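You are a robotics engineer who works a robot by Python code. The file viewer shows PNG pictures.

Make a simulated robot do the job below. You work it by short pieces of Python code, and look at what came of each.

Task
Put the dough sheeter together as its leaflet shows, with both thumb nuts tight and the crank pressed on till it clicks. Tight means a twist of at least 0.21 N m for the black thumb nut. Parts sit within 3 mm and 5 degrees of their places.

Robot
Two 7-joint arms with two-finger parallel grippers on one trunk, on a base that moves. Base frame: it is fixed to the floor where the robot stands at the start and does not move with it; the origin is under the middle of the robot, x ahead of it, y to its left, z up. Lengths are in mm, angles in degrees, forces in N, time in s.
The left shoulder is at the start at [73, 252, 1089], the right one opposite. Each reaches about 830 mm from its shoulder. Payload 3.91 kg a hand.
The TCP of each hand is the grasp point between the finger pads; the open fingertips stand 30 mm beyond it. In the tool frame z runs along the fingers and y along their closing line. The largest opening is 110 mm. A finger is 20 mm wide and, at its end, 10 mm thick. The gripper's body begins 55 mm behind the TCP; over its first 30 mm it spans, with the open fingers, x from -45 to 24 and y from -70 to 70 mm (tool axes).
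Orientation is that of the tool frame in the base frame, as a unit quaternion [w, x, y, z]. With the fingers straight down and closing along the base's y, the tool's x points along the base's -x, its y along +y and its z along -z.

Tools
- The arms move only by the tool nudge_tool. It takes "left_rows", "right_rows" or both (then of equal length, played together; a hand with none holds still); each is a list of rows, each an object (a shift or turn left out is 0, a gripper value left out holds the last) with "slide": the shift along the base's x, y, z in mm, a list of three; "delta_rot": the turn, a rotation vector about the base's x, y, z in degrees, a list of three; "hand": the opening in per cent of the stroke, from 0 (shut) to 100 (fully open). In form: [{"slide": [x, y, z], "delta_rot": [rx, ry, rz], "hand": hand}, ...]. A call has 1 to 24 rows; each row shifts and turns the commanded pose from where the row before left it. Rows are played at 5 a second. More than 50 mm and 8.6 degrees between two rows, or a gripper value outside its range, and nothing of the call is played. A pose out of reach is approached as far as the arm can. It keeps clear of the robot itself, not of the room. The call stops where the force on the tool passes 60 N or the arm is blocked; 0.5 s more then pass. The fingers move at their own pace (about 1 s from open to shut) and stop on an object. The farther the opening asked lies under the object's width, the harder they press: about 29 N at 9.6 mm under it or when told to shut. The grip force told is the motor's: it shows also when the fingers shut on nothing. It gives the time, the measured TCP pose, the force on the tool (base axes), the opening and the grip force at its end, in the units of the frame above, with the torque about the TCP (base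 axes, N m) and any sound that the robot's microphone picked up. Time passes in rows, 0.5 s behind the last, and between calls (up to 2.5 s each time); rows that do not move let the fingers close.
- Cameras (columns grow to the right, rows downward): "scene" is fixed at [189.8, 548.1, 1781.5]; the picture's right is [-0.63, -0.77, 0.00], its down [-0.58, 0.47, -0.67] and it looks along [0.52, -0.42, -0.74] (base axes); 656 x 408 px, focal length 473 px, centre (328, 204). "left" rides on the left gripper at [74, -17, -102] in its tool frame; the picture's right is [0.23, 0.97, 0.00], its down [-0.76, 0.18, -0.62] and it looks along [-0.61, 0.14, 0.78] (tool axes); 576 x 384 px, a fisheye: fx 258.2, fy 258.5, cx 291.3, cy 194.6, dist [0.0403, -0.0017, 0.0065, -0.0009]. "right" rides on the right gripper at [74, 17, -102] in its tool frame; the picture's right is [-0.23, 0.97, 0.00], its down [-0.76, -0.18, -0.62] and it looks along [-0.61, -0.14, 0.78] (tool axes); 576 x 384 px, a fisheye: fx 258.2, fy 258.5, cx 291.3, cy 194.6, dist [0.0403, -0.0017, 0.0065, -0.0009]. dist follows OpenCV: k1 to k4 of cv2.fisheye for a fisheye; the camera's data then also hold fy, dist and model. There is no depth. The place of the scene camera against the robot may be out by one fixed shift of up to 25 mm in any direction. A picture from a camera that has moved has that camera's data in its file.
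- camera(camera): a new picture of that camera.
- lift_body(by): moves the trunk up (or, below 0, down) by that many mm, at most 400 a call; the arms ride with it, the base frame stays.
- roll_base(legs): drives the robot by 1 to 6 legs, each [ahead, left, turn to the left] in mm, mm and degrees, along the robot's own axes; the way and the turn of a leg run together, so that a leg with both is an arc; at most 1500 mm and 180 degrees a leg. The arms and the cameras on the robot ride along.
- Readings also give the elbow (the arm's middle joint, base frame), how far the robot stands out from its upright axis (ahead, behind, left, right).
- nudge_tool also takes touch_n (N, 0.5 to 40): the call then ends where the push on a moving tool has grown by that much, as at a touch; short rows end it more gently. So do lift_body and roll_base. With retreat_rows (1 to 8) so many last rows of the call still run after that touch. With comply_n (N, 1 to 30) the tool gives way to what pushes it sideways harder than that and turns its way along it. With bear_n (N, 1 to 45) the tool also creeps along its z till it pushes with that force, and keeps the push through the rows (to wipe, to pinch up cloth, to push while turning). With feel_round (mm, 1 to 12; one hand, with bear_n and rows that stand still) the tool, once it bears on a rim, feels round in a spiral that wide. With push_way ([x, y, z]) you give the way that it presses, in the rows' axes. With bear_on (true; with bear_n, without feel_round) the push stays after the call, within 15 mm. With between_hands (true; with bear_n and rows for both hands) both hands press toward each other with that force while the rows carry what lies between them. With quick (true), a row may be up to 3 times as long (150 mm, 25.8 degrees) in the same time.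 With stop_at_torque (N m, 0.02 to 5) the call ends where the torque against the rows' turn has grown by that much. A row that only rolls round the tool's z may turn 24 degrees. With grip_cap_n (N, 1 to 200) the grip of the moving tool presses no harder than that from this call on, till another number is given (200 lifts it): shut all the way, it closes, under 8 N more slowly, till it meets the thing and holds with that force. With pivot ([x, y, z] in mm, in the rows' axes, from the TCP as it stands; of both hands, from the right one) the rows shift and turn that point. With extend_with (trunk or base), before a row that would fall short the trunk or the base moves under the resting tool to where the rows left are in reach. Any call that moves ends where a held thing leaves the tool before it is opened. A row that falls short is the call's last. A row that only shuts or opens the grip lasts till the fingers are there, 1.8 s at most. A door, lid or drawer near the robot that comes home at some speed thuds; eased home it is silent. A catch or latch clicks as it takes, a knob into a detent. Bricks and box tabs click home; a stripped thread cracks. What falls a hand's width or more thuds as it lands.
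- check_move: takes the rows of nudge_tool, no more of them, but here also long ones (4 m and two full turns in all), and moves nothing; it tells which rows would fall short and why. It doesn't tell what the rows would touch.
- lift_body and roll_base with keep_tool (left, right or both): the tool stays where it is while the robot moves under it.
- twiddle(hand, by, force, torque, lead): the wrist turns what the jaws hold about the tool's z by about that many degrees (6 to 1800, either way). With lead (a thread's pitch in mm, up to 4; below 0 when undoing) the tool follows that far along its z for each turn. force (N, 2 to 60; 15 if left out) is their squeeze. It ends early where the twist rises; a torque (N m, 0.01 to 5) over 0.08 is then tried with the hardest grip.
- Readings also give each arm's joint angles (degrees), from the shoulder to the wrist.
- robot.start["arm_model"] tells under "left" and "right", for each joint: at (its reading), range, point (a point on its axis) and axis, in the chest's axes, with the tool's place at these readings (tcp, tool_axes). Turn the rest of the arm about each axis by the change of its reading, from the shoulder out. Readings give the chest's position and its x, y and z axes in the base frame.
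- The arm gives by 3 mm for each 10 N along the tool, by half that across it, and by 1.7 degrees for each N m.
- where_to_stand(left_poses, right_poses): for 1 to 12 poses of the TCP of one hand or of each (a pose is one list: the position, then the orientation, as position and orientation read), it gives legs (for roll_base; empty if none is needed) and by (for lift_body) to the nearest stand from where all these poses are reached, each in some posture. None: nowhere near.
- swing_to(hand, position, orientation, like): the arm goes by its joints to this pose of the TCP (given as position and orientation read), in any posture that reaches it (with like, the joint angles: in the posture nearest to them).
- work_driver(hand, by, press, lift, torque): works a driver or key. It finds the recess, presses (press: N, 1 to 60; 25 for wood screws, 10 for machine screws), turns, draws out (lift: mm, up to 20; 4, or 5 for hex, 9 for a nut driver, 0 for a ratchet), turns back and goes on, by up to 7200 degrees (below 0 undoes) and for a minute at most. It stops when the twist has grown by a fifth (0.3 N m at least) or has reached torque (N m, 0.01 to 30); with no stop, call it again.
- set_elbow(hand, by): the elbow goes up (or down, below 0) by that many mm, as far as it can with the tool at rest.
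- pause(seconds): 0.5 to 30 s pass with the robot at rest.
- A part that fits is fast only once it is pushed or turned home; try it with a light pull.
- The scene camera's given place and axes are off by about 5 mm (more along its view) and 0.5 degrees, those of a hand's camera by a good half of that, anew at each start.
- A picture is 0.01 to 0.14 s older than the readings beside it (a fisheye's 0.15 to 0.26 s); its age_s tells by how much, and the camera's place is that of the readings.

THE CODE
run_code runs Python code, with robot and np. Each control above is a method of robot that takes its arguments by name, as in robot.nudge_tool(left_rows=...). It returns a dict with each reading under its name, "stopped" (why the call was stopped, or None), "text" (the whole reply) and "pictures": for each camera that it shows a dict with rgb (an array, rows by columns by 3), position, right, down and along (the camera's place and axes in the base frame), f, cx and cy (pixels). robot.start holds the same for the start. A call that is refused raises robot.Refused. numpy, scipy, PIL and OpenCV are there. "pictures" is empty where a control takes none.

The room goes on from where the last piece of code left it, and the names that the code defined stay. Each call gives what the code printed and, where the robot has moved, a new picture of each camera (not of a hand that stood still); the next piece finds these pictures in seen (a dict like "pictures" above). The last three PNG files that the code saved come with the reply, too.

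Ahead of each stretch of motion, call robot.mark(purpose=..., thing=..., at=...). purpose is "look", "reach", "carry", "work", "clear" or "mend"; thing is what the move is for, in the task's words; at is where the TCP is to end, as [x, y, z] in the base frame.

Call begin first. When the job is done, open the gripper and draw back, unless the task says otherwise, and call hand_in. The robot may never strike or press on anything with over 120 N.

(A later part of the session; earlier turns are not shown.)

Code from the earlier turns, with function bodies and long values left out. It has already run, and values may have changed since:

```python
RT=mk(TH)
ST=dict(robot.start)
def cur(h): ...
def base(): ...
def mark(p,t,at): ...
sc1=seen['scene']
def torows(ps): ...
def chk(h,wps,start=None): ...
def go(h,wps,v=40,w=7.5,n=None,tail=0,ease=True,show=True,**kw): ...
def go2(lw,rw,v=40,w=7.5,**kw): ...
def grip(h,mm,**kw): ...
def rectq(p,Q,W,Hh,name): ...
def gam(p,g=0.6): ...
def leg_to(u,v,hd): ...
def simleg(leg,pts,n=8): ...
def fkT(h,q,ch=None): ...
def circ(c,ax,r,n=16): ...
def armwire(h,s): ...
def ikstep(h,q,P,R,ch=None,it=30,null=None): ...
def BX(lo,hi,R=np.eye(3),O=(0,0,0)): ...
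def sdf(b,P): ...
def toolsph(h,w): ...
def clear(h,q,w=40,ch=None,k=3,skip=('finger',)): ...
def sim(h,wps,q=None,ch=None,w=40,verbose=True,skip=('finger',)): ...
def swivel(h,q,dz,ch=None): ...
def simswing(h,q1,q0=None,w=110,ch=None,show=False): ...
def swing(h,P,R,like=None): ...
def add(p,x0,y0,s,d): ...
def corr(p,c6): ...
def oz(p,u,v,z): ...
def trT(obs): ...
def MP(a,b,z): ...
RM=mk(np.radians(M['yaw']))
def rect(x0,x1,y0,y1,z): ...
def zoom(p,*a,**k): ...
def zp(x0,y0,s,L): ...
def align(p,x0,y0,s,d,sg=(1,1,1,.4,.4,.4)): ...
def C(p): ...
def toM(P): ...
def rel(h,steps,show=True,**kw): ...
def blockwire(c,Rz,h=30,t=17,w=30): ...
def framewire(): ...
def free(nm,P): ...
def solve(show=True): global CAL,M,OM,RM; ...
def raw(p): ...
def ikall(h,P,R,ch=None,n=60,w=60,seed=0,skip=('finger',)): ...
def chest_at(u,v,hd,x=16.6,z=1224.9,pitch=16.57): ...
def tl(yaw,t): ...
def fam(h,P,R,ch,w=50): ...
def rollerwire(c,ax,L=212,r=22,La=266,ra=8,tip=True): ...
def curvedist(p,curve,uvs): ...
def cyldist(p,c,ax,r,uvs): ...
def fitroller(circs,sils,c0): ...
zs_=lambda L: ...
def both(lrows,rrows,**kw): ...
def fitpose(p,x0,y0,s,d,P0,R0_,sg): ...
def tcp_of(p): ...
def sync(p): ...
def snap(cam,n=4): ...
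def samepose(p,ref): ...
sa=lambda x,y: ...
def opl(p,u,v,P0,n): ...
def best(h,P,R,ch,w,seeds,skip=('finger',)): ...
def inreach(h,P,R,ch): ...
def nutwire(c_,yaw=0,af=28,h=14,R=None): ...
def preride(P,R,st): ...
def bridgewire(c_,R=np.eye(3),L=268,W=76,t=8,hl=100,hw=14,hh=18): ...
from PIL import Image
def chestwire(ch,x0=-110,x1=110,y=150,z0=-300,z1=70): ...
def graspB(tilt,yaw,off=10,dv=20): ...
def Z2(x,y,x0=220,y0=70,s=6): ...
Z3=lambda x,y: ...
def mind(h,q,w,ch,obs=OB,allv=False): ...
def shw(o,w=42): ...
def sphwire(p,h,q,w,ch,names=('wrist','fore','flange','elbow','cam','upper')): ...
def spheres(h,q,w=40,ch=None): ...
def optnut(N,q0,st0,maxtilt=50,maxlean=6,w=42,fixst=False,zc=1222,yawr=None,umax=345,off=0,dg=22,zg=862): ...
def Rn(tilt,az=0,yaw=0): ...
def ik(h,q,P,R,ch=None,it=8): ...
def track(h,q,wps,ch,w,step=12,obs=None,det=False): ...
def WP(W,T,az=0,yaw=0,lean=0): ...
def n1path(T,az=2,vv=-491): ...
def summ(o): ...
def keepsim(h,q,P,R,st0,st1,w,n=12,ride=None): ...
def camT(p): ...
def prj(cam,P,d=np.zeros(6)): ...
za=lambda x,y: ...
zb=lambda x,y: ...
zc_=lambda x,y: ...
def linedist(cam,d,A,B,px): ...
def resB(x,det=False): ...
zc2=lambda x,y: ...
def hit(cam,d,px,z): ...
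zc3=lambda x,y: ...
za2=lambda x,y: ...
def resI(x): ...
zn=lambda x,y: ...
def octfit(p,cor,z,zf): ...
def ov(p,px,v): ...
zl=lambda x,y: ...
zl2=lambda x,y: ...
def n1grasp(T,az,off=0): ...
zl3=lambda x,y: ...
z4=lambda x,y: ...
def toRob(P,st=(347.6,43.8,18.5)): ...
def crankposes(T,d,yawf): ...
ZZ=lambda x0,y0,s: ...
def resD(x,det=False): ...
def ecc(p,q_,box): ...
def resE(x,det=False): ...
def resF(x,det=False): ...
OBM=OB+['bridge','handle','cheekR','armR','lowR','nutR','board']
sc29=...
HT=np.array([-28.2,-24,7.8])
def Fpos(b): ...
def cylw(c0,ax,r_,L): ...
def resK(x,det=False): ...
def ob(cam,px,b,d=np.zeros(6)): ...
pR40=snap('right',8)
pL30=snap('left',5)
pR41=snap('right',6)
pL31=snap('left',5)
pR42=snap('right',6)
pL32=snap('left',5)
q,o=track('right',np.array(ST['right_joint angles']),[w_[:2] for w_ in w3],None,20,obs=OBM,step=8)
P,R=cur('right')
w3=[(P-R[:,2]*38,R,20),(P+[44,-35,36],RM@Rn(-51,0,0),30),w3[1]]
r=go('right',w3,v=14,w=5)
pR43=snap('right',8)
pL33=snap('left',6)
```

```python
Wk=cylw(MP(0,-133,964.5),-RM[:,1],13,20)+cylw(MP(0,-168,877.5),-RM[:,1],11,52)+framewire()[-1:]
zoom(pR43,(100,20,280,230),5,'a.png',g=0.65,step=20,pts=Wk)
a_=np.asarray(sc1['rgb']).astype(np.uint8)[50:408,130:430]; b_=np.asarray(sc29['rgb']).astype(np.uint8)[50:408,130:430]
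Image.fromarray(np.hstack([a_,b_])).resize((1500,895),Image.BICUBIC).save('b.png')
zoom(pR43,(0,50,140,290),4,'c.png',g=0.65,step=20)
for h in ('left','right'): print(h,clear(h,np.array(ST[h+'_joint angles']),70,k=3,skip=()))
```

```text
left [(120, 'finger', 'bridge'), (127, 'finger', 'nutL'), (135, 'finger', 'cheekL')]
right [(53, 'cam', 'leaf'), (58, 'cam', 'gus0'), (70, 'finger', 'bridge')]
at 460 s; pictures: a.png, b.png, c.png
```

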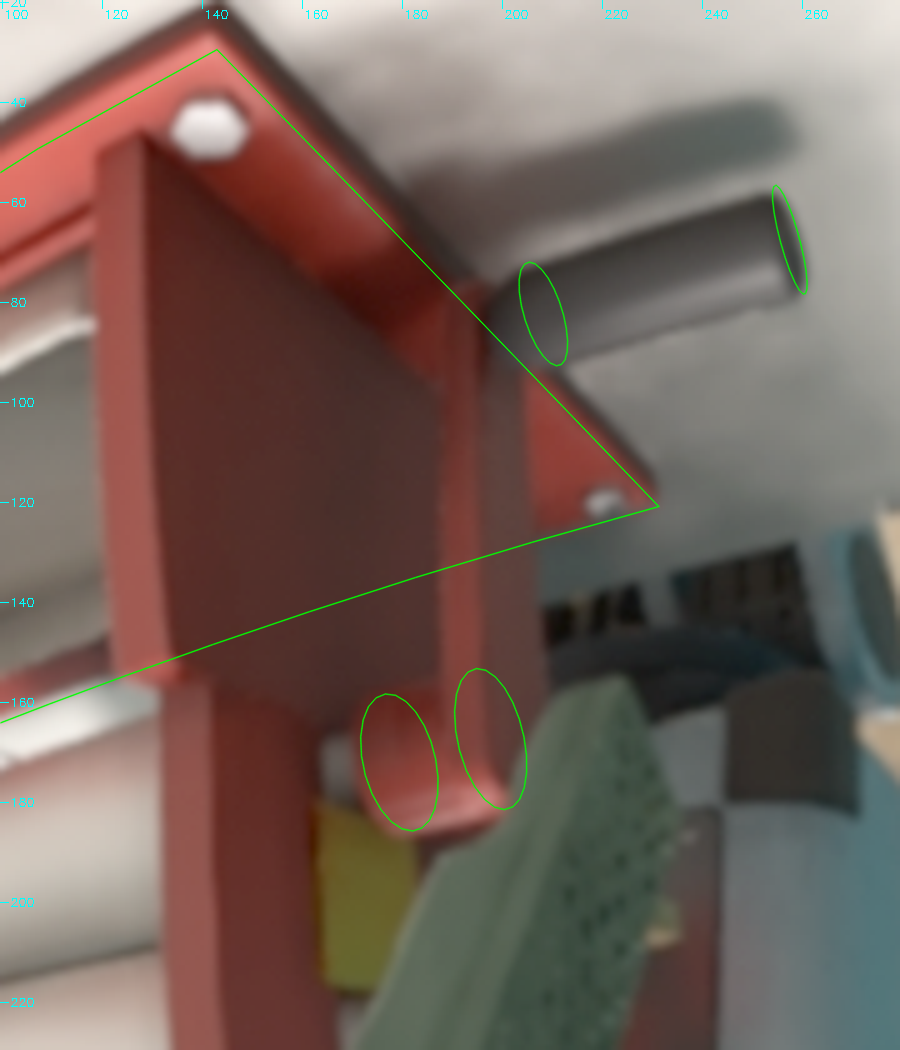

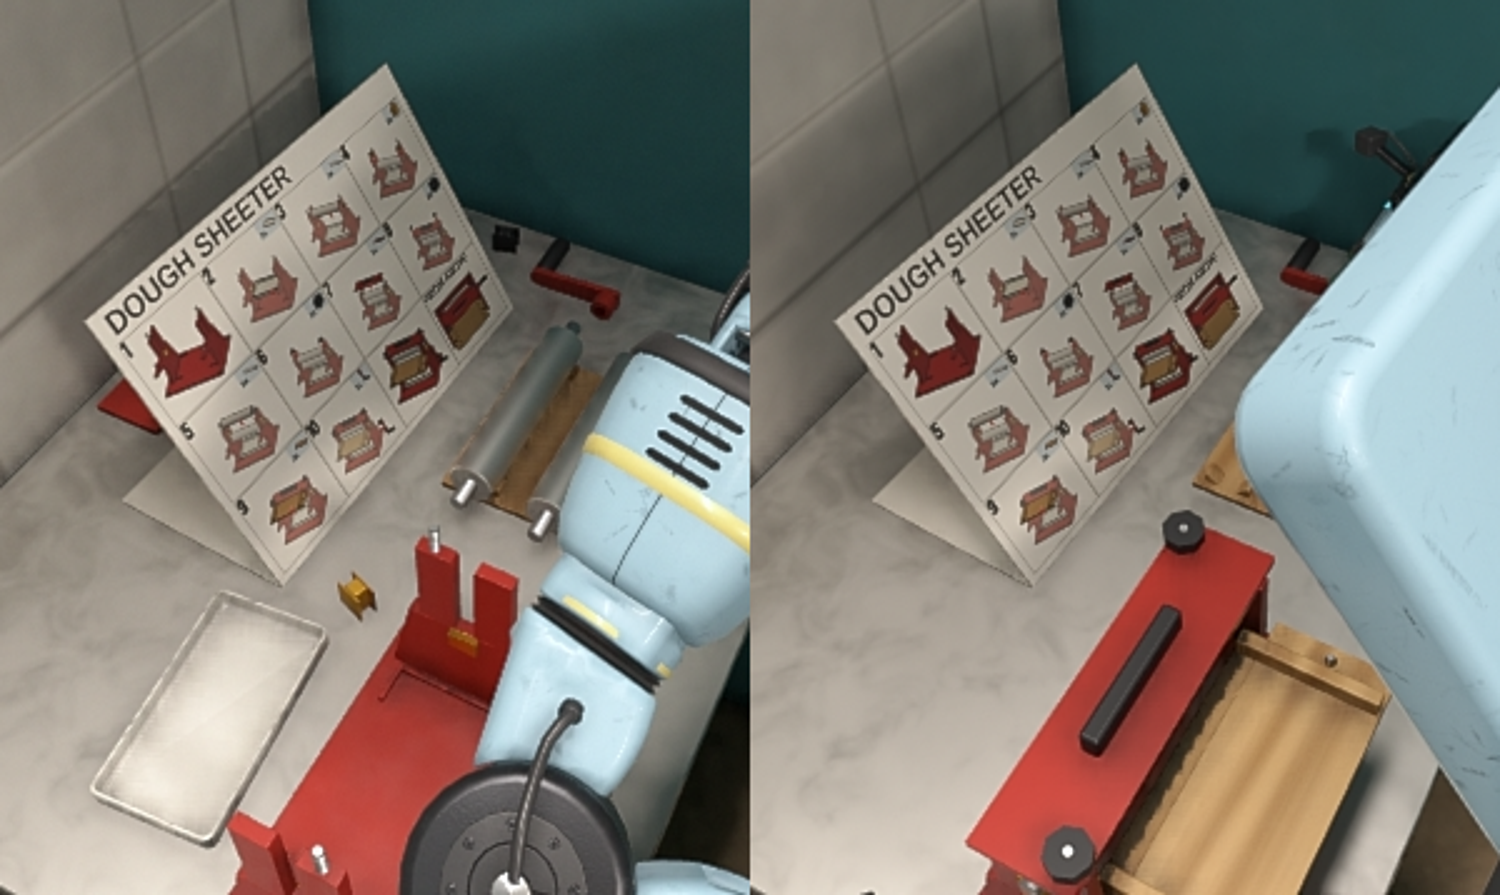

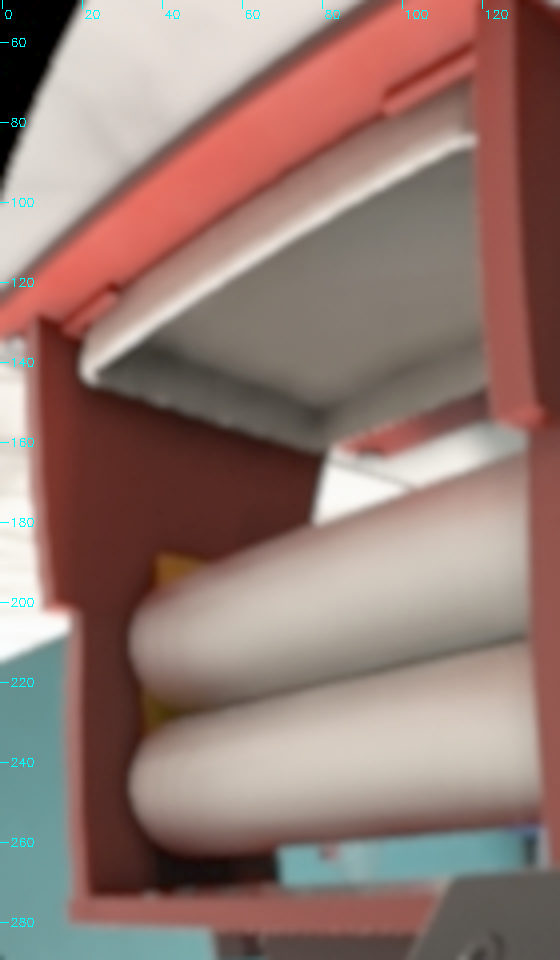

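Request:
hand_in()

```text
Handed in.
```

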